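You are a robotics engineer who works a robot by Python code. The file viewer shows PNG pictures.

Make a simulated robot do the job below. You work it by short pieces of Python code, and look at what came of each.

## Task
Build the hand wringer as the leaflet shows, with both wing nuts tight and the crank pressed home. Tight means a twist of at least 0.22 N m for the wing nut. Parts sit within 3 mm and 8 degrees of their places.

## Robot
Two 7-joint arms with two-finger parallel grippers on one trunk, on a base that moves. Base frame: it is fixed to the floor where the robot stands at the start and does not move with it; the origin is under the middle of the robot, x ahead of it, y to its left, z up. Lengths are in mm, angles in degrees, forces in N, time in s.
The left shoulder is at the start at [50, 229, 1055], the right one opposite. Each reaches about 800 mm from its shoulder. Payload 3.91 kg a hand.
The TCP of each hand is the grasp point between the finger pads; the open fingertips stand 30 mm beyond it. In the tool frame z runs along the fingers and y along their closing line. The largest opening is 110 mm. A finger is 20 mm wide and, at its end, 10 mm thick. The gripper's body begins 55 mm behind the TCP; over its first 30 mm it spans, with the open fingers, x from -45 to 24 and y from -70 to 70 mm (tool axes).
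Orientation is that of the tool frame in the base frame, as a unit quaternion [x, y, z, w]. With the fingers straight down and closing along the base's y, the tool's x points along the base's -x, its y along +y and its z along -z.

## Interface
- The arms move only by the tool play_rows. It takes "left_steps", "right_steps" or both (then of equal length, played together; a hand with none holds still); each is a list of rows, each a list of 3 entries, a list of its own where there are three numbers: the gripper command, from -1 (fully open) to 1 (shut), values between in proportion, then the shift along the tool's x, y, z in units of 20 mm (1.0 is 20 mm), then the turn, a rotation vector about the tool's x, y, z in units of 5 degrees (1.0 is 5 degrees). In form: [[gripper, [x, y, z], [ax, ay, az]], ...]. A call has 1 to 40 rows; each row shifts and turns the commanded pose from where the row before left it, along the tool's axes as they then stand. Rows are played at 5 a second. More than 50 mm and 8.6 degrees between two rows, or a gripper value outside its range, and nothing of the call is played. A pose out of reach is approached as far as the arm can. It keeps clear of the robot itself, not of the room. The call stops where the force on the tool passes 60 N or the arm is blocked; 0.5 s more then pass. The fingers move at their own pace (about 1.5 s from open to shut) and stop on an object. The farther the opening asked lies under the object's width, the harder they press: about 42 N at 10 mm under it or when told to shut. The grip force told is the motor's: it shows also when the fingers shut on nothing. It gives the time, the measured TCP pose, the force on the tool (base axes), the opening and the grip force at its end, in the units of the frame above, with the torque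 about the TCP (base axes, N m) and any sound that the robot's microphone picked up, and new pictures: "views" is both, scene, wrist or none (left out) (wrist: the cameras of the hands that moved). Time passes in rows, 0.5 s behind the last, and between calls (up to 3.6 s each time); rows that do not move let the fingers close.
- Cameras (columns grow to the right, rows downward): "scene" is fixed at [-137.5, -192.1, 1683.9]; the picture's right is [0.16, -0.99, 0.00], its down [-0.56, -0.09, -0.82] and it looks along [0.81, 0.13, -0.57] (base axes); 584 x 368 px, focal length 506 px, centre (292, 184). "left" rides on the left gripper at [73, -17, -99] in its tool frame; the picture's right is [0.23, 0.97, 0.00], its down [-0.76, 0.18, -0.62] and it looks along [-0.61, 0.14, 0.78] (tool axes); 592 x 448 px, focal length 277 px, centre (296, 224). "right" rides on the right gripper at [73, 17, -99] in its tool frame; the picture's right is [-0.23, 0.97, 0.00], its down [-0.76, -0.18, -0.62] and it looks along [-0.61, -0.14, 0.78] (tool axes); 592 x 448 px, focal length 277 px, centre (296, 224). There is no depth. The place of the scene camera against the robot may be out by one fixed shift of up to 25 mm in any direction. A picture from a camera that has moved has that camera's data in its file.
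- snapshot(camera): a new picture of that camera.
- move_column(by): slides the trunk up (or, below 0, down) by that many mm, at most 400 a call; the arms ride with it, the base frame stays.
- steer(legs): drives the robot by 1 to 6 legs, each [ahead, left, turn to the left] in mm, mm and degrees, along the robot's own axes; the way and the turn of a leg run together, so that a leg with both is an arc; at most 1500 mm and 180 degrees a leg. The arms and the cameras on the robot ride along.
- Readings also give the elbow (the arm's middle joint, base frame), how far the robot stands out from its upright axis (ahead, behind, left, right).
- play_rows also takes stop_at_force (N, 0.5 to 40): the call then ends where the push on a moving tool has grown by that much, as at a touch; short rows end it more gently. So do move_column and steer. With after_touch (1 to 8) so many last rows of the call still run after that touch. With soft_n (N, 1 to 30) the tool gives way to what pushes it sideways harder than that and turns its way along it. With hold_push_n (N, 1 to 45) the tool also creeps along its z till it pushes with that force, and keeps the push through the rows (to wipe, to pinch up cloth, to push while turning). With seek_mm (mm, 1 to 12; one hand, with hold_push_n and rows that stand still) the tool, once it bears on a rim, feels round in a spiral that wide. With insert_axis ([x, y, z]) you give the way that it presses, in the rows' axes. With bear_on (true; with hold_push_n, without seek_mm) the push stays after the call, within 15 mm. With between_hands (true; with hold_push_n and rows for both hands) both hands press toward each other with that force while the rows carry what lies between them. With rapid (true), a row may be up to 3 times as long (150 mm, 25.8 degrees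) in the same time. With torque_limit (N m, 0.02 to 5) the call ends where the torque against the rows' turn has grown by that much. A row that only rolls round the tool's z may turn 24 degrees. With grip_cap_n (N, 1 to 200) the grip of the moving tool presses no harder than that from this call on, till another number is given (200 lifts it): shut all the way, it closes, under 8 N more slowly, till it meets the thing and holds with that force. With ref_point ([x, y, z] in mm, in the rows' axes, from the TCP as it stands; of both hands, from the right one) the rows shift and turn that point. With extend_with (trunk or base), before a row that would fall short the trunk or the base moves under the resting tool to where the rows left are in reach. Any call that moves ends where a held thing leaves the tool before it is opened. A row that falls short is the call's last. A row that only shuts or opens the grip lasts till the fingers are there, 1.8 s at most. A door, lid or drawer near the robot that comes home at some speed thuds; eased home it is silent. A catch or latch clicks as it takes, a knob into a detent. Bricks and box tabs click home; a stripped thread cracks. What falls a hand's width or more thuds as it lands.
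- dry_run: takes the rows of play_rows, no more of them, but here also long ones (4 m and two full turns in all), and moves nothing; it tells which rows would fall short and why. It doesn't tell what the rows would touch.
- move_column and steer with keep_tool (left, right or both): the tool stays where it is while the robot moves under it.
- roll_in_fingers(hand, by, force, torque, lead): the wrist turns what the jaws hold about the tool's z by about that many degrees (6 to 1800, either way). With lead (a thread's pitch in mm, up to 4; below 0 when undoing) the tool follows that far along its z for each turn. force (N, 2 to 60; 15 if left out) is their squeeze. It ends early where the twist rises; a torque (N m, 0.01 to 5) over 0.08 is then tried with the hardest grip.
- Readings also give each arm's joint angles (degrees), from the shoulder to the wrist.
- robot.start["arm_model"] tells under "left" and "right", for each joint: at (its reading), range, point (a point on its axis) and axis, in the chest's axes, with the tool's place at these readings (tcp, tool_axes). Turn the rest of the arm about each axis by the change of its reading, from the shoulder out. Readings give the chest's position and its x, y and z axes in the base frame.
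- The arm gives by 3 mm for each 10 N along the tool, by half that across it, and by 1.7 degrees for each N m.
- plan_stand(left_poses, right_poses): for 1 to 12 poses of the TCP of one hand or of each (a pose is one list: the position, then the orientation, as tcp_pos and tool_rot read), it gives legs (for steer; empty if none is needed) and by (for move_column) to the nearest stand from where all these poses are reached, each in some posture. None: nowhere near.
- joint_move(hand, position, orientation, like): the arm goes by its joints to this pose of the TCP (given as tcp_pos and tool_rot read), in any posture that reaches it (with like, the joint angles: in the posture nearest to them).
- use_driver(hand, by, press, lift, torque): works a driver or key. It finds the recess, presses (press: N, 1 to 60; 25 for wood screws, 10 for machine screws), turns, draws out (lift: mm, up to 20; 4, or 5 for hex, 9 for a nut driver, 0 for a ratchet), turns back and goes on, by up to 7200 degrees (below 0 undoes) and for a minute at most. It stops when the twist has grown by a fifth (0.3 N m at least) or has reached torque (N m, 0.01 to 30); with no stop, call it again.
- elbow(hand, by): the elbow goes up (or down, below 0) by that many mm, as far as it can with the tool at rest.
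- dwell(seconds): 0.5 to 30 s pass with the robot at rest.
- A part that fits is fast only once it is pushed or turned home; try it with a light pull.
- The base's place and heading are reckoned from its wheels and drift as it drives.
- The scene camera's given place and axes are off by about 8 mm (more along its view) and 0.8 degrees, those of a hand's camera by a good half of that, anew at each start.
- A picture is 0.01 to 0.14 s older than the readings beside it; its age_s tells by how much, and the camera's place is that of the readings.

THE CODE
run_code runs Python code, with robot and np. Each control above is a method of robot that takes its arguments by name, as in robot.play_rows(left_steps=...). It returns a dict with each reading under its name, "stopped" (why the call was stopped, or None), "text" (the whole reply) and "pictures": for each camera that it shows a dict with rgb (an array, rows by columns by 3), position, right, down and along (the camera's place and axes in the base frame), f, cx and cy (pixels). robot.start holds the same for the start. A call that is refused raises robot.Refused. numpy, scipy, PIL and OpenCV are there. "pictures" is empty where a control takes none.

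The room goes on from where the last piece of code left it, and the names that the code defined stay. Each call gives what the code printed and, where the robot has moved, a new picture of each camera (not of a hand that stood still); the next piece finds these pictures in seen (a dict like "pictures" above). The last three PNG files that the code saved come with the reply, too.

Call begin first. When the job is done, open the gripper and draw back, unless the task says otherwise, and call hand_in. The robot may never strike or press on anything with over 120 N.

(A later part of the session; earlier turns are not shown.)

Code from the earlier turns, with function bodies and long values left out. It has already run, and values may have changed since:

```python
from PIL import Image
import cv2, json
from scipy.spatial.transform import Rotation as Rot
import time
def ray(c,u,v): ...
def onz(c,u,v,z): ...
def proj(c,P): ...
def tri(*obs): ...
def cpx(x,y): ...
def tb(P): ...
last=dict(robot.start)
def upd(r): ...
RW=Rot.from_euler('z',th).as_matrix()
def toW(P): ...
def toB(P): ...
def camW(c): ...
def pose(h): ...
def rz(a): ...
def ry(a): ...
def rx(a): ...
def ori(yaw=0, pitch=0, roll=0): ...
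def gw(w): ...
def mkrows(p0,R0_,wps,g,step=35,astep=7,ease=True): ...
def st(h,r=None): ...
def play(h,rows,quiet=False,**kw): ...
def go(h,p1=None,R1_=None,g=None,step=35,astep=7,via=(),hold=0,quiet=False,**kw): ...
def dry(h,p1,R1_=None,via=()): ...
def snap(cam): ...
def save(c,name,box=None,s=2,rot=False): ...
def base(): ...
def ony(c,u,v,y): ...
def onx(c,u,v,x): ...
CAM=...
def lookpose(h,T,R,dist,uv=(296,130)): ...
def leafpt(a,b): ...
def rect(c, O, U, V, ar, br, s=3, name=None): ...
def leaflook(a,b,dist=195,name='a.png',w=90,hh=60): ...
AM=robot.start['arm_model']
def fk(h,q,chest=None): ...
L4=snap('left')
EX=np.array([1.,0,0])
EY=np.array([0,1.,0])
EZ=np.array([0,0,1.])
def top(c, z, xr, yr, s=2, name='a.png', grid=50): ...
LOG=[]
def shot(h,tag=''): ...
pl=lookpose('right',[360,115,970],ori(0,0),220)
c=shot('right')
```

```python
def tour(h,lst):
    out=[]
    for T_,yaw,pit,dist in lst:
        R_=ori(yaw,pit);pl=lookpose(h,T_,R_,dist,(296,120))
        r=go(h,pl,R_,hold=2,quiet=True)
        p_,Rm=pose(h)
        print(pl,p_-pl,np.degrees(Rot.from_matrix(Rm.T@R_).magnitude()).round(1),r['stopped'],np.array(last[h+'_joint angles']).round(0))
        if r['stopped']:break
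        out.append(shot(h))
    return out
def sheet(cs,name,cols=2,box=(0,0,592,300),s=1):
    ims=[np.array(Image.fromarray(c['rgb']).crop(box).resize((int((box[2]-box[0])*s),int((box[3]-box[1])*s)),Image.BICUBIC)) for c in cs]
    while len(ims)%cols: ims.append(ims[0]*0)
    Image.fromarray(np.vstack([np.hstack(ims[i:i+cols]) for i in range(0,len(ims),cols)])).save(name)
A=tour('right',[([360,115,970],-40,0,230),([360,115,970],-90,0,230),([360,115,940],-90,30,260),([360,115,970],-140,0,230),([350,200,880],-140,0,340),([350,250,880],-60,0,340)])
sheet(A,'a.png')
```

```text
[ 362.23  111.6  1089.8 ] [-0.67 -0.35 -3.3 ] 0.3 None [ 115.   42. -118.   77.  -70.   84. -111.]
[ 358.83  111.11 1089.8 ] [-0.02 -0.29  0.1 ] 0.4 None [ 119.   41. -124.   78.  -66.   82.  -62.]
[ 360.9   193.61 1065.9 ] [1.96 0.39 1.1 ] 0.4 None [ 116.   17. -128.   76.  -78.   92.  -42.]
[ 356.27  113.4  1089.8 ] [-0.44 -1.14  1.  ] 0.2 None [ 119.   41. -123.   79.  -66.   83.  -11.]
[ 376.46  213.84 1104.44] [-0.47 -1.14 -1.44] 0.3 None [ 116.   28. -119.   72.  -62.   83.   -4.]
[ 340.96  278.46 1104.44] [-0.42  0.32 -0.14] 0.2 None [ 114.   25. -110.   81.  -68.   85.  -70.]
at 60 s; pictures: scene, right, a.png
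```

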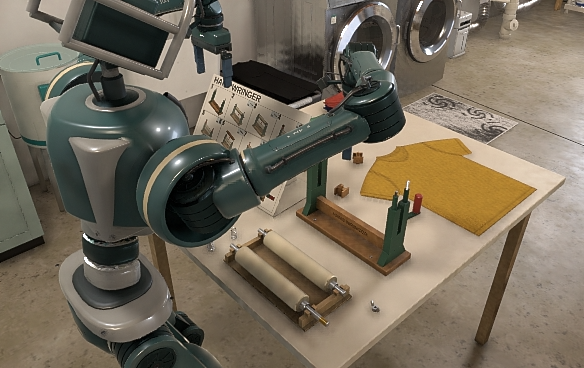

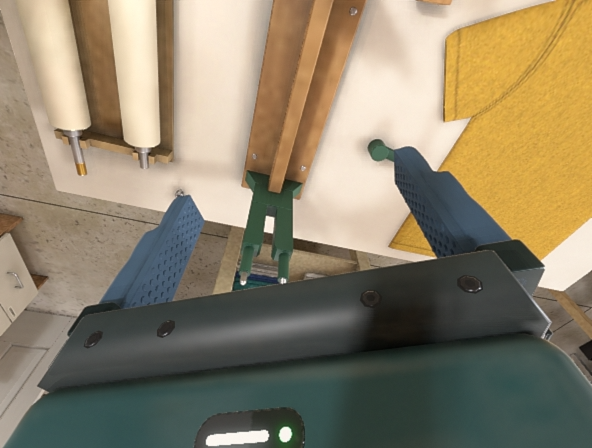

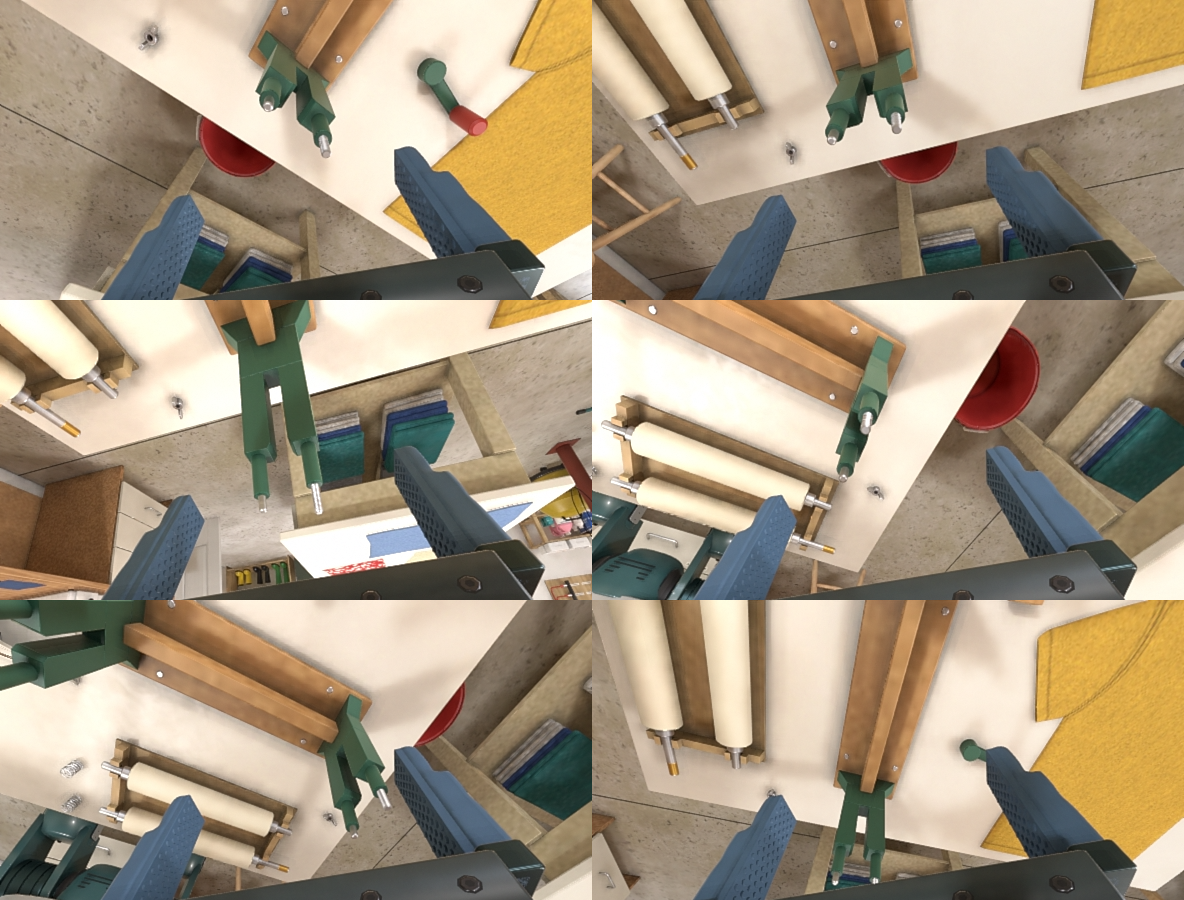

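```python
B=tour('right',[([360,400,970],-20,0,260),([360,400,970],-90,0,260),([360,400,970],-150,0,260),([330,330,900],-180,0,330),([150,250,820],-135,0,360),([130,120,820],-90,0,280),([130,120,820],-30,0,280),([130,330,820],0,0,320)])
sheet(B,'a.png')
```

```text
[ 355.49  402.59 1118.34] [-0.35  1.   -1.84] 0.2 None [ 109.    4. -103.   61.  -68.   90. -106.]
[ 360.9   405.13 1118.34] [0.18 0.21 2.96] 0.3 None [ 112.    2. -109.   59.  -62.   87.  -39.]
[ 364.89  401.79 1118.34] [-0.01 -0.32 -1.54] 0.5 None [ 116.    1. -117.   59.  -54.   83.   18.]
[ 356.16  324.29 1114.93] [-2.34 -0.23  1.17] 0.6 None [ 122.   13. -124.   72.  -52.   78.   46.]
[ 180.37  269.37 1063.47] [ 3.18 -1.73  3.03] 0.5 None [ 129.   37. -124.  122.  -67.   68.   26.]
[132.27 131.14 987.36] [-3.35 -0.31 -2.76] 0.2 None [ 116.   73. -125.  136.  -92.   78.  -30.]
[121.49 127.54 987.36] [ 3.67 -0.16  0.24] 0.4 None [ 116.   75. -124.  137.  -92.   79.  -90.]
[ 106.85  335.03 1025.42] [-3.04  0.49  1.88] 0.4 None [ 112.   27. -107.  132.  -80.   73.  -80.]
at 78 s; pictures: scene, right, a.png
```

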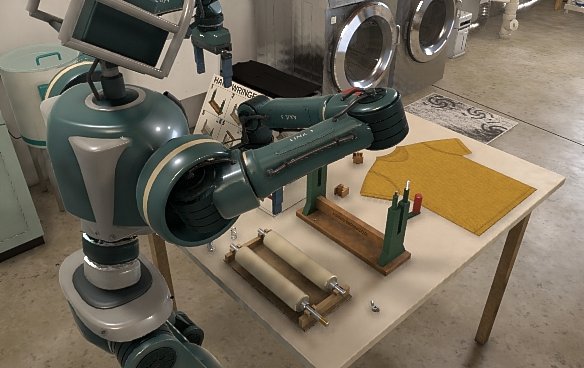

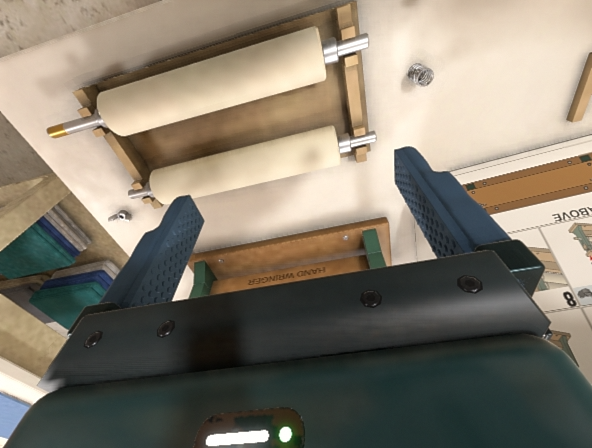

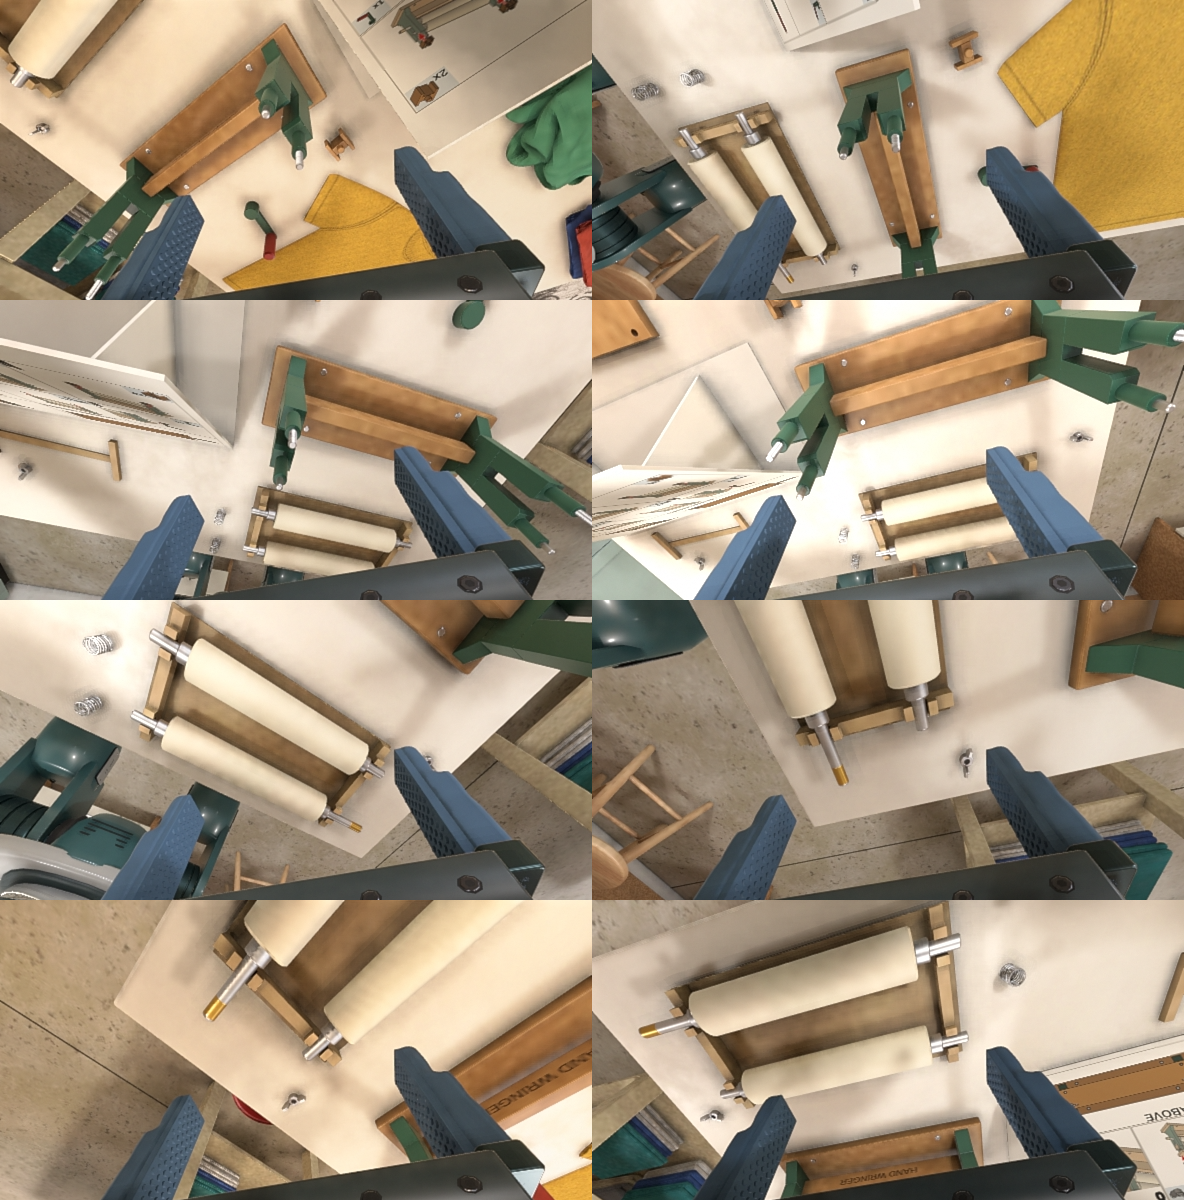

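```python
r=go('right',[150,60,1120],ori(0,0))
Cc=tour('left',[([360,400,970],0,0,260),([360,400,970],45,0,260),([360,400,970],90,0,260),([360,400,970],140,0,260),([330,330,900],180,0,340),([150,400,820],135,0,380),([100,440,820],90,0,280),([100,440,820],30,0,280),([100,440,820],-20,0,280),([330,400,900],-20,25,330)])
sheet(Cc,'a.png')
```

```text
right pos [ 152.26   61.72 1115.3 ] yaw/pitch/roll [ 0.19 -0.04  0.11] F [-0.37 -0.18 -0.6 ] T [-0.01  0.03  0.  ] w 110.1 gf 0.1 q [ 124.   81. -105.  124.  -75.  102. -137.] 
    right joints allow a turn about the tool's z of: [310.0, -30.0]
[ 354.43  398.72 1118.17] [-1.87  0.44 -0.07] 0.2 None [ 106.    5.  -96.   62.  -74.   93. -123.]
[ 356.97  395.16 1118.17] [-0.42  1.18  0.83] 0.1 None [107.   4. -99.  59. -72.  92. -80.]
[ 361.28  394.43 1118.17] [ 2.25 -0.65 -1.47] 0.3 None [ 109.    2. -104.   57.  -67.   90.  -36.]
[ 365.09  397.4  1118.17] [-1.31  1.62  1.03] 0.3 None [ 111.    2. -107.   57.  -64.   88.   12.]
[ 359.74  336.9  1124.22] [-1.11 -1.18  0.78] 0.2 None [ 111.  -11. -109.   43.  -59.   90.   51.]
[ 186.44  377.29 1082.25] [ 1.68 -0.23 -3.75] 0.4 None [ 117.    9. -106.  103.  -66.   75.   42.]
[102.68 428.39 987.18] [-1.63  0.37  2.52] 0.3 None [ 110.   15. -112.  126.  -83.   65.   17.]
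[ 91.29 431.87 987.18] [1.19 0.61 0.42] 0.3 None [ 108.   16. -110.  129.  -85.   68.  -41.]
[ 88.17 441.45 987.18] [ 0.16 -0.74 -0.48] 0.5 None [ 107.   18. -110.  131.  -87.   68.  -90.]
[ 219.85  433.5  1083.31] [-1.83 -2.12 -0.01] 0.4 None [ 117.   25. -106.  123.  -96.   68.  -99.]
at 103 s; pictures: scene, right, left, a.png
```

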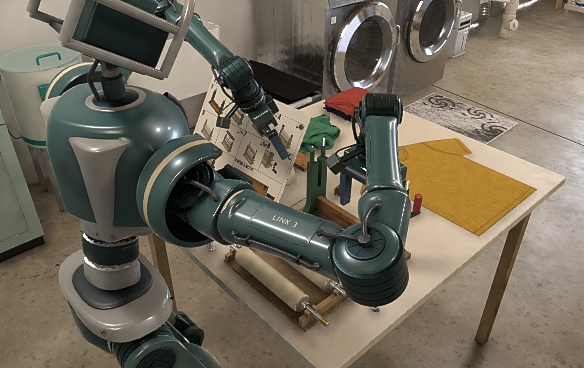

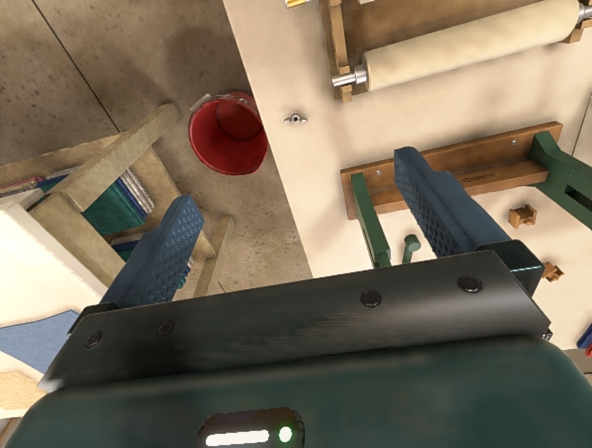

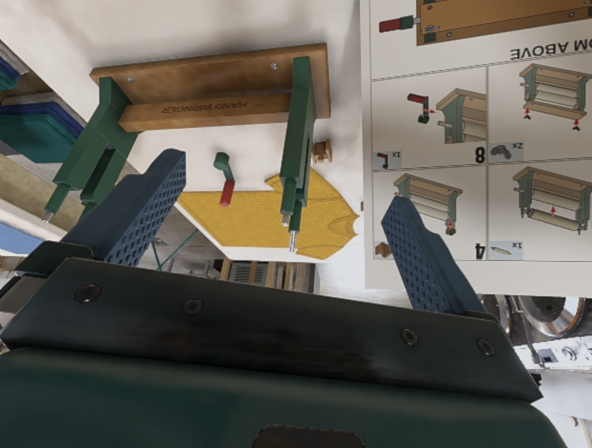

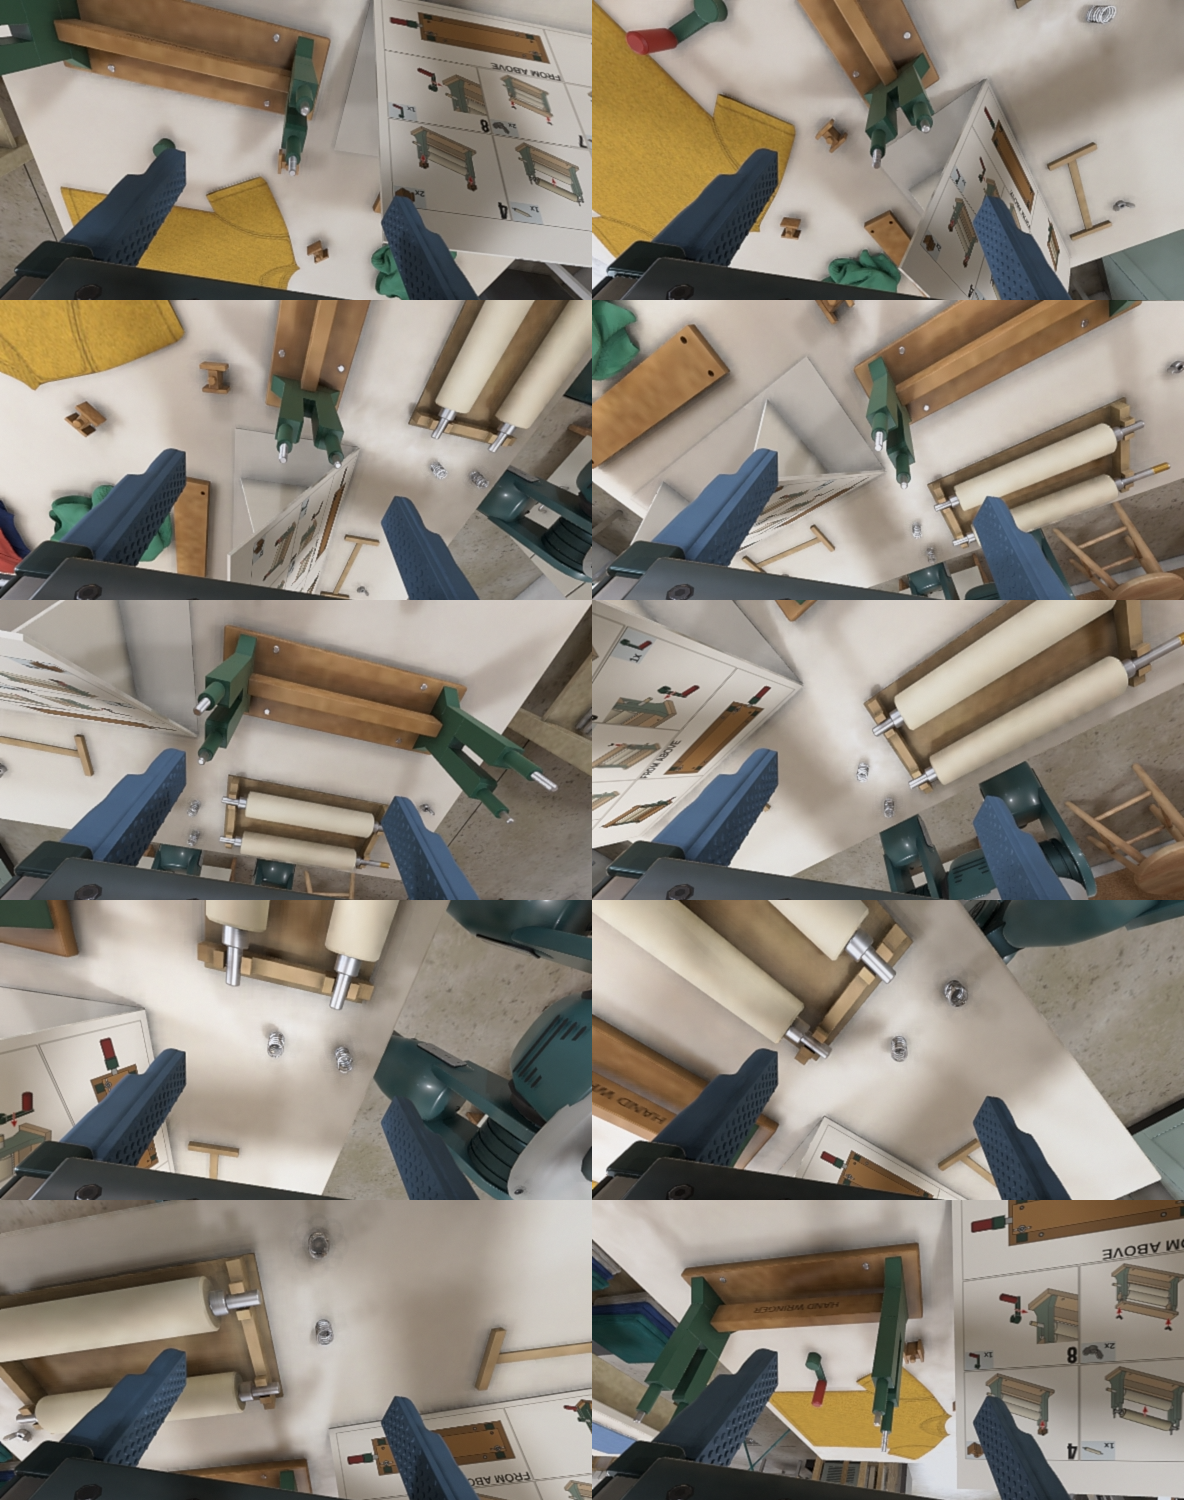

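```python
from scipy.optimize import least_squares
import scipy.sparse as sp
def gmask(h):
    m=np.full((448,592),255,np.uint8)
    if h=='right': poly=[(0,395),(60,300),(95,290),(135,228),(180,188),(210,205),(192,285),(430,250),(388,185),(388,142),(420,140),(460,170),(505,232),(550,255),(592,340),(592,448),(0,448)]
    else: poly=[(0,265),(40,232),(65,228),(120,170),(165,142),(192,145),(192,195),(145,260),(405,298),(376,220),(392,190),(418,192),(445,228),(490,305),(550,395),(592,420),(592,448),(0,448)]
    cv2.fillPoly(m,[np.array(poly,np.int32)],0);return m
sift=cv2.SIFT_create(contrastThreshold=0.015)
def feats(c):
    if 'kp' in c: return
    g=cv2.cvtColor(c['rgb'],cv2.COLOR_RGB2GRAY);g=cv2.resize(g,None,fx=2,fy=2,interpolation=cv2.INTER_CUBIC)
    kp,de=sift.detectAndCompute(g,cv2.resize(gmask(c['hand']),None,fx=2,fy=2,interpolation=cv2.INTER_NEAREST))
    c['kp']=(np.array([k.pt for k in kp])-0.25+0.5)/2; de=de/(de.sum(1,keepdims=True)+1e-9); c['de']=np.sqrt(de).astype(np.float32)
def rays(c,uv):
    d=c['along'][None]+np.outer((uv[:,0]-c['cx'])/c['f'],c['right'])+np.outer((uv[:,1]-c['cy'])/c['f'],c['down'])
    return d/np.linalg.norm(d,axis=1,keepdims=True)
def match(a,b,tol=0.03):
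    D=a['de']@b['de'].T
    j=D.argmax(1);i=np.arange(len(j));s=np.sort(D,1)[:,-2:]
    d1=np.sqrt(np.maximum(2-2*s[:,1],0));d2=np.sqrt(np.maximum(2-2*s[:,0],1e-9))
    ok=(d1<0.75*d2)&(D.argmax(0)[j]==i)
    i=i[ok];j=j[ok]
    ra=rays(a,a['kp'][i]);rb=rays(b,b['kp'][j]);t=b['position']-a['position']
    cc=(ra*rb).sum(1);den=np.maximum(1-cc**2,1e-9)
    sa=((ra@t)-cc*(rb@t))/den;sb=(cc*(ra@t)-(rb@t))/den
    gap=np.linalg.norm(a['position']+ra*sa[:,None]-b['position']-rb*sb[:,None],axis=1)
    ok=(sa>100)&(sb>100)&(sa<3000)&(gap<8+0.015*sa)
    return i[ok],j[ok]
t0=time.time()
for c in LOG: feats(c)
print([len(c['kp']) for c in LOG])
M={}
for a in range(len(LOG)):
    for b in range(a+1,len(LOG)):
        i,j=match(LOG[a],LOG[b])
        if len(i)>=4:M[a,b]=(i,j)
print(len(M),sum(len(v[0]) for v in M.values()),time.time()-t0)
# given mounts as the pictures tell them
for h in('left','right'):
    v=[np.r_[c['R'].T@(c['position']-c['tcp']),c['R'].T@c['along'],c['R'].T@c['right']] for c in LOG if c['hand']==h]
    print(h,np.mean(v,0).round(4).tolist(),np.std(v,0).round(4).tolist())
```

```text
[1866, 2815, 2260, 3030, 2171, 2058, 2382, 2772, 2507, 2276, 2703, 2184, 1725, 1825, 1838, 2172, 1791, 1943, 1811, 1791, 1877, 1362, 1264, 1163, 2412]
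189 6576 28.06074810028076
left [73.5934, -16.9126, -97.6889, -0.6069, 0.1413, 0.7821, 0.2268, 0.974, 0.0] [0.5944, 0.9264, 0.6253, 0.0013, 0.0018, 0.0011, 0.0015, 0.0004, 0.0014]
right [73.0953, 17.3846, -98.8137, -0.6077, -0.1417, 0.7815, -0.227, 0.9739, 0.0001] [1.0338, 0.6049, 0.8205, 0.0014, 0.0012, 0.0011, 0.0014, 0.0003, 0.0013]
at 103 s; pictures: none, as the robot has not moved
```

```python
def tracks(M):
    par={}
    def f(x):
        while par.setdefault(x,x)!=x:
            par[x]=par[par[x]];x=par[x]
        return x
    for (a,b),(i,j) in M.items():
        for ii,jj in zip(i,j): par[f((a,int(ii)))]=f((b,int(jj)))
    G={}
    for x in list(par):G.setdefault(f(x),[]).append(x)
    out=[]
    for g in G.values():
        if len(set(a for a,_ in g))==len(g) and len(g)>=2: out.append(g)
    return out
TR=tracks(M);print(len(TR),np.bincount([len(t) for t in TR]))
def cmat(c):
    R_=np.array([c['right'],c['down'],c['along']]).T
    u,_,vt=np.linalg.svd(R_);return u@vt
def BA(cams,TR,useTCP=False,percam=True,sig=(0.7,0.12),k1=False,iters=8,x0=None,fixmount=False):
    ci=np.array([a for t in TR for a,_ in t]);pi=np.array([k for k,t in enumerate(TR) for _ in t]);uv=np.array([cams[a]['kp'][i] for t in TR for a,i in t])
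    hid=np.array([c['hand']=='right' for c in cams]).astype(int);n=len(cams)
    if useTCP:
        P0=np.array([c['tcp']+c['R']@CAM[c['hand']][0] for c in cams]);R0_=np.array([c['R']@Rot.from_matrix(CAM[c['hand']][1].T).as_matrix() for c in cams])
    else:
        P0=np.array([c['position'] for c in cams]);R0_=np.array([cmat(c) for c in cams])
    w=np.ones(len(ci))
    def solve(x):
        m=x[:16].reshape(2,8)[hid];d=x[16:].reshape(n,6) if percam else np.zeros((n,6))
        Pc=P0+np.einsum('nij,nj->ni',R0_,m[:,:3])+d[:,:3]
        Rc=Rot.from_rotvec(np.radians(d[:,3:])).as_matrix()@R0_@Rot.from_rotvec(np.radians(m[:,3:6])).as_matrix()
        f=(277.4+m[:,6])[ci]
        xy=(uv-[296,224])/f[:,None]; xy=xy*(1+m[ci,7:8]*0.01*(xy**2).sum(1,keepdims=True))
        dl=np.c_[xy,np.ones(len(xy))];D=np.einsum('nij,nj->ni',Rc[ci],dl);D/=np.linalg.norm(D,axis=1,keepdims=True)
        Mx=(np.eye(3)-D[:,:,None]*D[:,None,:])*wd[:,None,None]
        A_=np.zeros((len(TR),3,3));b_=np.zeros((len(TR),3));np.add.at(A_,pi,Mx);np.add.at(b_,pi,np.einsum('nij,nj->ni',Mx,Pc[ci]))
        X=np.linalg.solve(A_+1e-12*np.eye(3),b_[...,None])[...,0]
        q=np.einsum('nji,nj->ni',Rc[ci],X[pi]-Pc[ci])
        return (q[:,:2]/q[:,2:]-xy)*f[:,None],X,q
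    def res(x):
        e=solve(x)[0]*w[:,None]/0.4
        pr=[(x[:16].reshape(2,8)/np.array([5,5,5,.6,.6,.6,3 if k1 else .01,2 if k1 else .01])).ravel()]
        if percam: pr.append((x[16:].reshape(n,6)/np.array([sig[0]]*3+[sig[1]]*3)).ravel())
        return np.r_[e.ravel(),np.concatenate(pr)]
    x=np.zeros(16+(6*n if percam else 0)) if x0 is None else x0.copy()
    wd=np.ones(len(ci))
    for it in range(iters):
        e,X,q=solve(x);wd=(300/np.maximum(q[:,2],100))**2
        e,X,q=solve(x);en=np.linalg.norm(e,axis=1);tm=np.zeros(len(TR));np.maximum.at(tm,pi,en)
        s=max(0.6,3*0.6**it);w=1/(1+(tm[pi]/s)**2)**0.75
        r0=res(x);J=np.array([(res(x+1e-3*np.eye(len(x))[k])-r0)/1e-3 for k in range(len(x))]).T
        x=x-np.linalg.solve(J.T@J,J.T@r0)
    e,X,q=solve(x);en=np.linalg.norm(e,axis=1)
    print('median',np.median(en).round(3),'inl',(en<0.7).mean().round(3));print(x[:16].reshape(2,8));print(np.sqrt(np.diag(np.linalg.inv(J.T@J)))[:16].reshape(2,8))
    if percam: print('percam sd',x[16:].reshape(n,6).std(0))
    return x,X
TR3=[t for t in TR if len(t)>=2]
xa,X=BA(LOG,TR3,percam=False,k1=True)
xb,X=BA(LOG,TR3,percam=False,useTCP=True,k1=True)
xc,X=BA(LOG,TR3,percam=True,k1=True)
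```

```text
3375 [   0    0 2405  549  227  101   44   27   13    6    3]
median 0.375 inl 0.746
[[ 2.77 -1.88 -3.27  0.12 -0.25 -0.25 -0.18  0.21]
 [ 2.05 -0.78 -4.79  0.11  0.1   0.36 -0.49 -0.12]]
[[0.09 0.16 0.19 0.01 0.01 0.01 0.14 0.05]
 [0.07 0.15 0.2  0.01 0.01 0.01 0.09 0.03]]
median 0.405 inl 0.717
[[ 2.63 -3.67 -1.68 -0.02 -0.24 -0.14 -2.27 -0.27]
 [ 3.32 -1.   -6.73 -0.17 -0.07  0.38 -1.01 -0.03]]
[[0.09 0.17 0.19 0.02 0.01 0.01 0.15 0.05]
 [0.07 0.17 0.21 0.01 0.01 0.01 0.09 0.03]]
median 0.14 inl 0.842
[[ 2.63 -2.   -3.91  0.09 -0.22 -0.27  0.04  0.02]
 [ 2.28 -1.21 -5.93  0.07  0.06  0.38 -0.02 -0.02]]
[[0.27 0.78 0.91 0.05 0.05 0.06 0.18 0.04]
 [0.23 0.75 0.9  0.04 0.05 0.05 0.11 0.03]]
percam sd [0.48 0.41 0.29 0.05 0.07 0.05]
at 103 s; pictures: none, as the robot has not moved
```

```python
xc,X=BA(LOG,TR3,percam=True,k1=False,sig=(0.5,0.08))
MOUNT={'left':xc[:6].copy(),'right':xc[8:14].copy()}
def corr(c,d=None):
    R_=cmat(c);m=MOUNT[c['hand']];o=dict(c)
    P_=c['position']+R_@m[:3];Rc=R_@Rot.from_rotvec(np.radians(m[3:6])).as_matrix()
    if d is not None: P_=P_+d[:3];Rc=Rot.from_rotvec(np.radians(d[3:])).as_matrix()@Rc
    o['position']=P_;o['right'],o['down'],o['along']=Rc.T;o['raw']=c;return o
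CL=[corr(c,xc[16:].reshape(-1,6)[i]) for i,c in enumerate(LOG)]
r=upd(robot.play_rows(left_steps=[[-1,[0,0,0],[0,0,0]]]*2,right_steps=[[-1,[0,0,0],[0,0,0]]]*2,views='wrist'))
GIV={}
for h in('left','right'):
    c=camW(r['pictures'][h]);p_,R_=pose(h);print(h,R_.T@(c['position']-p_),(R_.T@cmat(c)).T.round(4).tolist())
    c2=snap(h);print(c2['position']-c['position'])
def toolcam(h):
    o={'left':np.array([73.3,-17,-98.6]),'right':np.array([73.3,17,-98.6])}[h]
    s=1 if h=='left' else -1
    c={'position':o,'right':np.array([0.227*s,0.974,0]),'along':np.array([-0.6073,0.1415*s,0.7818]),'f':277.4,'cx':296,'cy':224,'hand':h}
    c['down']=np.cross(c['along'],c['right']);return corr(c)
def mark(c,pts,name=None,box=None,s=4,lines=(),rgb=None,rot=False):
    if box is None:
        uv=np.array([proj(c,P) for P in pts]);m=uv.mean(0);hw=max(np.abs(uv-m).max()+15,30);box=(int(m[0]-hw),int(m[1]-hw),int(m[0]+hw),int(m[1]+hw))
    im=Image.fromarray(c['rgb'] if rgb is None else rgb).crop(box);im=np.array(im.resize((int(im.width*s),int(im.height*s)),Image.BICUBIC))
    f=lambda P:tuple(np.round(((proj(c,P)-box[:2])*s-0.5)*16).astype(int).tolist())
    for P in pts: cv2.circle(im,f(P),32,(255,0,255),-1,cv2.LINE_AA,4)
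    for L in lines:
        for a,b in zip(L[:-1],L[1:]): cv2.line(im,f(a),f(b),(0,255,255),1,cv2.LINE_AA,4)
    if rot: im=np.ascontiguousarray(im[::-1,::-1])
    if name: Image.fromarray(im).save(name)
    return im
ims=[]
for h,k in(('left',22),('right',13)):
    c=toolcam(h);c['rgb']=LOG[k]['rgb']
    ims.append(np.hstack([mark(c,[[sx*10,sy*55,30] for sx in(-1,1)]+[[10,sy*65,30]],box=(int(proj(c,[0,sy*55,30])[0])-45,int(proj(c,[0,sy*55,30])[1])-35,int(proj(c,[0,sy*55,30])[0])+45,int(proj(c,[0,sy*55,30])[1])+45),s=6,lines=[[[10,sy*55,0],[10,sy*55,30],[-10,sy*55,30],[-10,sy*55,0]]]) for sy in(-1,1)]))
Image.fromarray(np.vstack(ims)).save('a.png')
```

```text
median 0.14 inl 0.842
[[ 2.6  -1.97 -3.98  0.09 -0.22 -0.26 -0.    0.  ]
 [ 2.28 -1.21 -5.99  0.07  0.06  0.39 -0.   -0.  ]]
[[0.2  0.59 0.67 0.03 0.04 0.04 0.01 0.01]
 [0.17 0.57 0.67 0.03 0.03 0.04 0.01 0.01]]
percam sd [0.44 0.35 0.28 0.05 0.07 0.05]
left [ 73.94 -18.55 -97.52] [[0.2271, 0.9739, 0.0013], [-0.7616, 0.1784, -0.6231], [-0.607, 0.1405, 0.7822]]
[0. 0. 0.]
right [ 73.03  16.7  -99.27] [[-0.2262, 0.9741, -0.0011], [-0.7612, -0.1774, -0.6238], [-0.6078, -0.1403, 0.7816]]
[0. 0. 0.]
at 103 s; pictures: scene, a.png
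```

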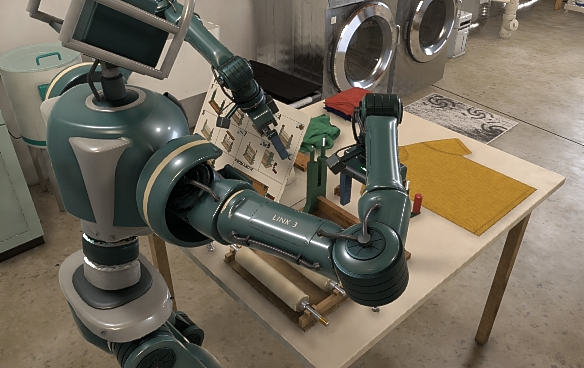

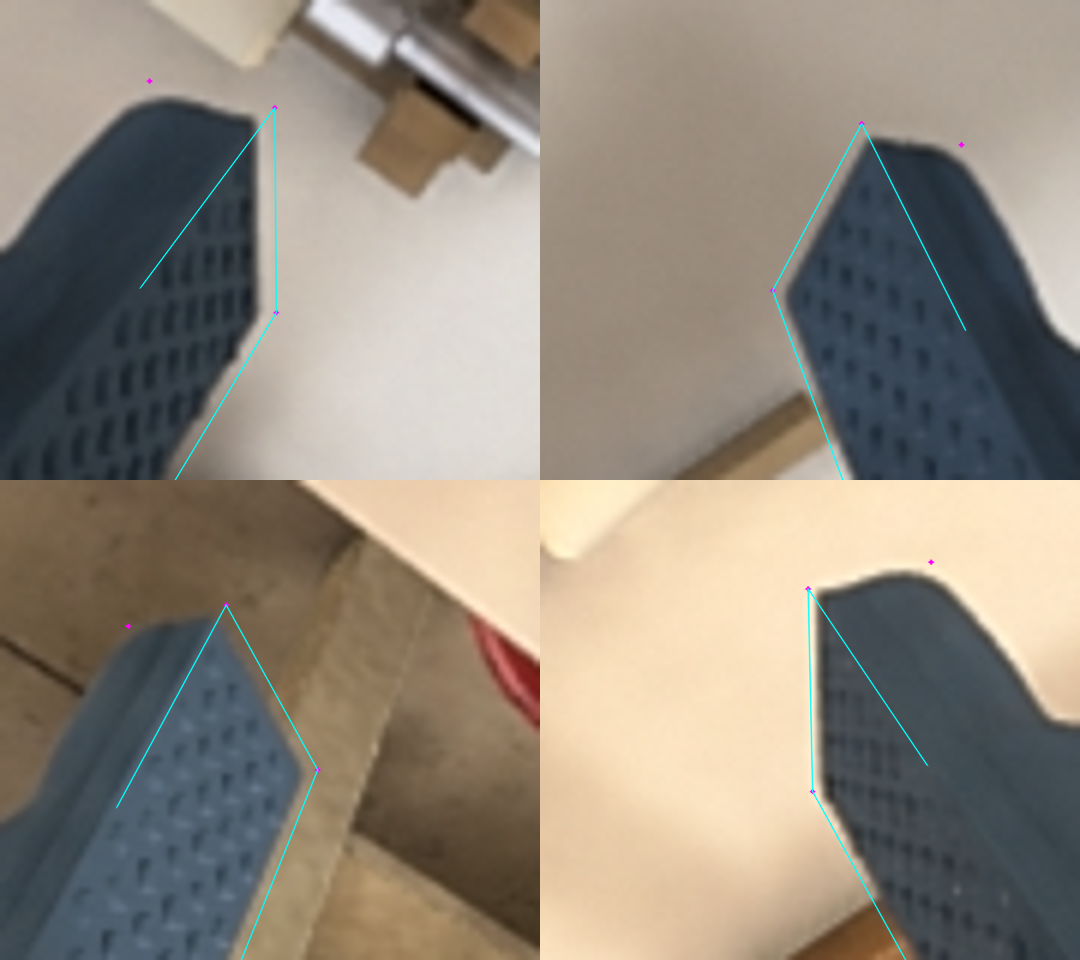

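```python
def crop(c,P,hw=40,s=5,label='',ticks=10):
    u,v=proj(c,P) if len(P)==3 else P
    x0,y0=int(round(u-hw)),int(round(v-hw))
    im=np.array(Image.fromarray(c['rgb']).crop((x0,y0,x0+2*hw,y0+2*hw)).resize((2*hw*s,2*hw*s),Image.BICUBIC))
    for x in range((x0//ticks+1)*ticks,x0+2*hw,ticks):
        cv2.line(im,((x-x0)*s,0),((x-x0)*s,6),(255,0,255),1);cv2.putText(im,str(x),((x-x0)*s-10,17),0,0.35,(255,0,255),1)
    for y in range((y0//ticks+1)*ticks,y0+2*hw,ticks):
        cv2.line(im,(0,(y-y0)*s),(6,(y-y0)*s),(255,0,255),1);cv2.putText(im,str(y),(8,(y-y0)*s+4),0,0.35,(255,0,255),1)
    cv2.putText(im,f'{label} o=({x0},{y0})',(40,2*hw*s-8),0,0.45,(0,0,255),1)
    return im
def grid(ims,name='a.png',cols=3):
    H=max(i.shape[0] for i in ims);W_=max(i.shape[1] for i in ims)
    ims=[np.pad(i,((0,H-i.shape[0]+2),(0,W_-i.shape[1]+2),(0,0))) for i in ims]
    while len(ims)%cols: ims.append(ims[0]*0)
    Image.fromarray(np.vstack([np.hstack(ims[i:i+cols]) for i in range(0,len(ims),cols)])).save(name)
print(tri((CL[0],320.7,189),(CL[1],326,153),(CL[2],305,129),(CL[3],319,213),(CL[4],274,128)))
print(tri((CL[0],304.7,118),(CL[1],267,106),(CL[2],240,141),(CL[3],263,212),(CL[4],252,178)))
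print(tri((CL[7],301,163),(CL[8],304,150),(CL[9],291,139),(CL[15],292,170),(CL[16],284,163),(CL[17],282,158)))
print(tri((CL[7],266,115),(CL[8],251,156),(CL[9],279,187),(CL[15],305,111),(CL[16],333,129),(CL[17],337,164)))
```

```text
(array([ 372.91,  131.47, 1037.17]), [array([0.75, 0.31]), array([0.48, 1.05]), array([-0.57,  0.01]), array([ 0.09, -1.08]), array([0.31, 1.68])])
(array([ 331.81,  130.37, 1027.3 ]), [array([ 0.39, -0.28]), array([0.71, 1.29]), array([-0.65, -0.06]), array([ 0.36, -0.84]), array([-0.06,  1.15])])
(array([ 368.63,  402.17, 1032.49]), [array([-0.72,  1.4 ]), array([ 0.23, -3.7 ]), array([1.6 , 2.52]), array([0.88, 0.68]), array([-0.08,  0.15]), array([ 0.65, -0.8 ])])
(array([ 327.35,  401.1 , 1026.33]), [array([-0.11, -0.6 ]), array([0.36, 0.29]), array([ 0.6 , -0.43]), array([0.16, 0.22]), array([0.2 , 0.07]), array([0.27, 0.49])])
at 103 s; pictures: none, as the robot has not moved
```

```python
def side(c,y,xr,zr,s=4,name=None,g=10):
    im=np.ascontiguousarray(rect(c,np.array([0,y*1.,0]),EX,EZ,xr,(zr[1],zr[0]),s))
    for x in range(int(np.ceil(xr[0]/g))*g,int(xr[1])+1,g):
        u=int(round((x-xr[0])*s));cv2.line(im,(u,0),(u,8),(255,0,255),1);cv2.putText(im,str(x),(u-10,20),0,0.35,(255,0,255),1)
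        for z in range(int(np.ceil(zr[0]/g))*g,int(zr[1])+1,g):
            v=int(round((zr[1]-z)*s));im[v,u]=(0,255,255);cv2.drawMarker(im,(u,v),(0,255,255),cv2.MARKER_CROSS,2)
    for z in range(int(np.ceil(zr[0]/g))*g,int(zr[1])+1,g):
        v=int(round((zr[1]-z)*s));cv2.putText(im,str(z),(0,v+4),0,0.35,(255,0,255),1)
    if name: Image.fromarray(im).save(name)
    return im
def bright(c,g=0.6):
    o=dict(c);o['rgb']=(255*(c['rgb']/255.)**g).astype(np.uint8);return o
grid([side(bright(CL[3]),141,(300,405),(780,1050)),side(bright(CL[3]),131,(300,405),(780,1050)),side(bright(CL[10]),141,(300,405),(780,1050))],'a.png')
grid([crop(bright(CL[k]),[352,131,990],55,5,str(k)) for k in(0,1,2,3,4,5)],'b.png')
```

```text
at 103 s; pictures: a.png, b.png
```

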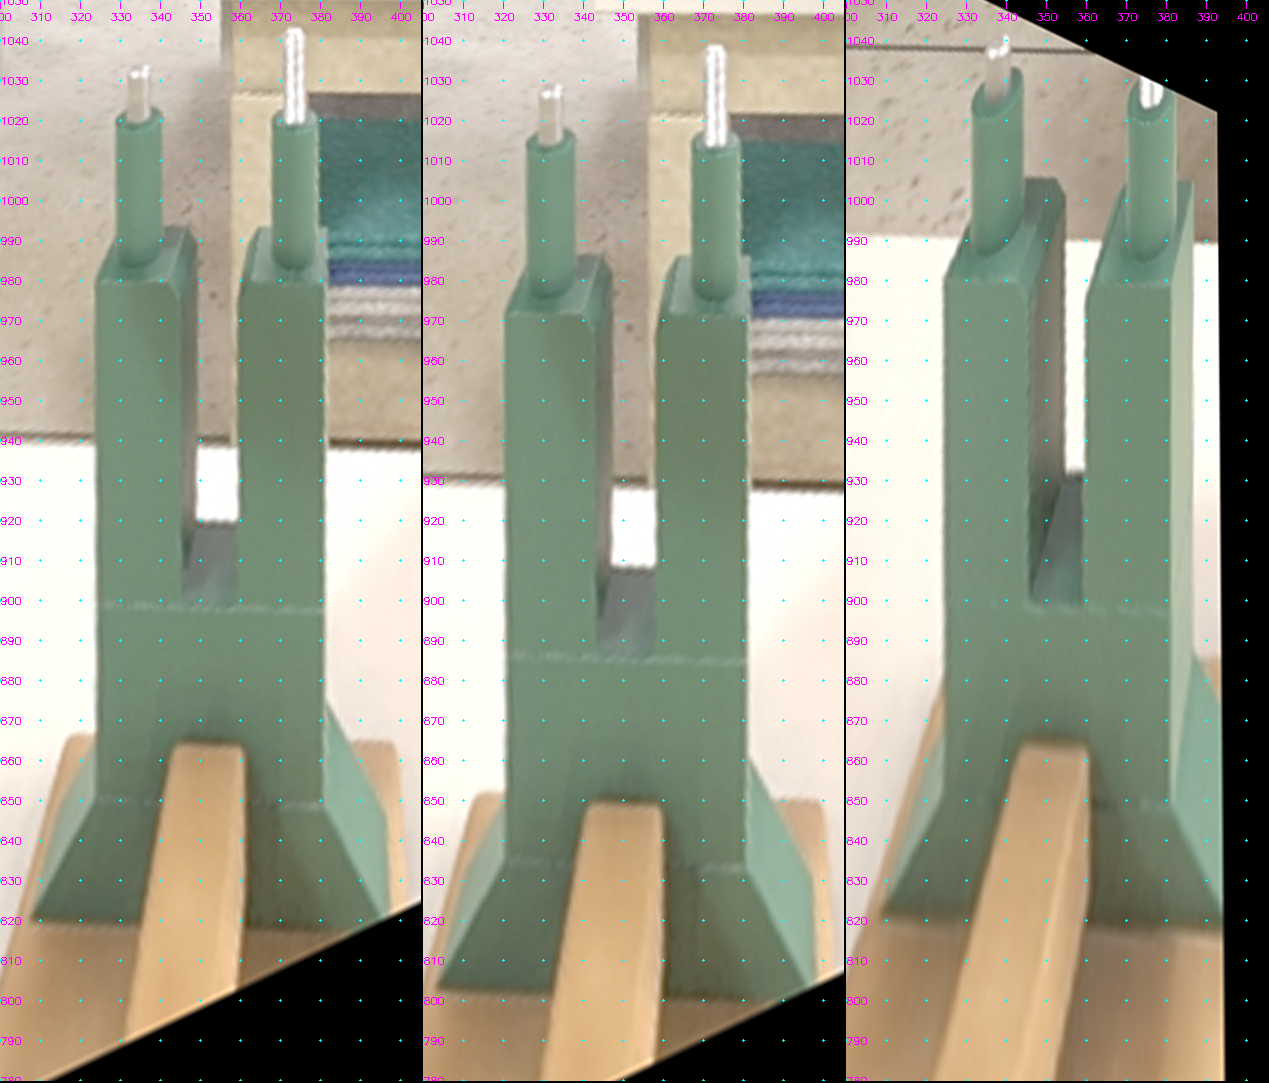

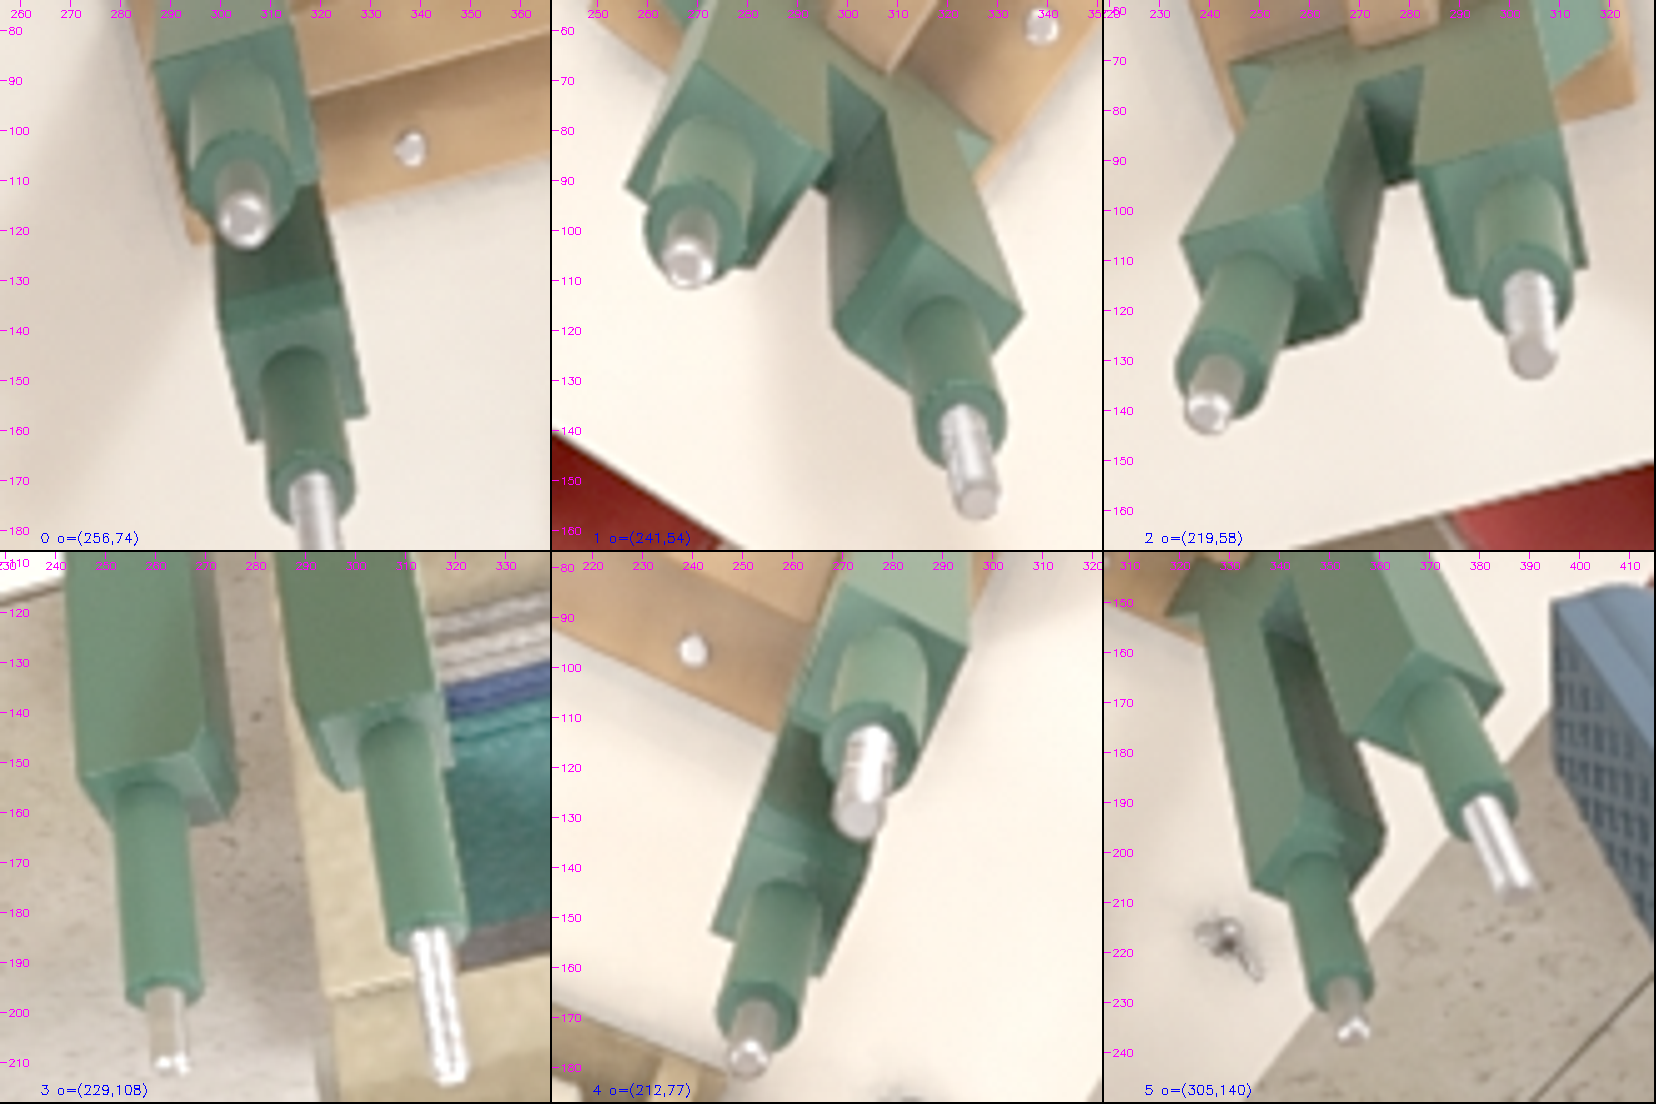

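```python
Ln=np.array([len(t) for t in TR3])
m=(Ln>=4)&(X[:,2]>700)&(X[:,2]<830)&(X[:,0]>430)
print(X[m].round(1)[:25])
def tipfit(obs):
    return tri(*[(CL[k],u,v) for k,u,v in obs])
print(tipfit([(0,321.3,189.3),(1,326,154),(2,304.7,130),(4,272.7,130)]))
print(tipfit([(0,304.8,118.3),(1,267.7,107),(2,239.7,140.7),(4,251.3,178.2)]))
grid([crop(bright(CL[k]),[348,402,1005],45,6,str(k)) for k in(7,8,9,15,16,17,18,19,10)],'b.png')
grid([side(bright(CL[k]),392,(295,400),(780,1050)) for k in(5,19,17)],'a.png')
```

```text
[[622.1  36.5 801.6]
 [606.8  45.  800.5]
 [633.3  42.4 804.5]
 [612.7  51.7 803.5]
 [623.8  51.1 804.8]
 [610.6  55.  801.5]
 [639.8  51.5 803.6]
 [629.   54.7 803.5]
 [649.7  51.7 804.4]
 [661.6  51.9 804.2]
 [622.1  61.6 804.6]
 [686.3 232.7 804.6]
 [664.9 262.4 803.5]
 [648.2 266.6 803.9]
 [612.2  51.8 805.4]
 [614.1  59.3 803. ]
 [612.2  90.4 803.2]
 [491.2 231.2 775.9]
 [537.5 365.2 804.2]
 [531.5 375.8 804. ]
 [524.7 385.4 806. ]
 [542.  356.7 804.4]
 [521.7 374.3 804.3]
 [628.3 408.8 804.5]
 [557.9 405.8 804.3]]
(array([ 372.62,  131.58, 1037.81]), [array([0.32, 0.12]), array([0.34, 0.1 ]), array([-0.78, -0.66]), array([1.16, 0.45])])
(array([ 331.99,  130.47, 1027.01]), [array([ 0.53, -0.47]), array([0.42, 0.18]), array([-0.06, -0.18]), array([0.64, 0.45])])
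at 103 s; pictures: b.png, a.png
```

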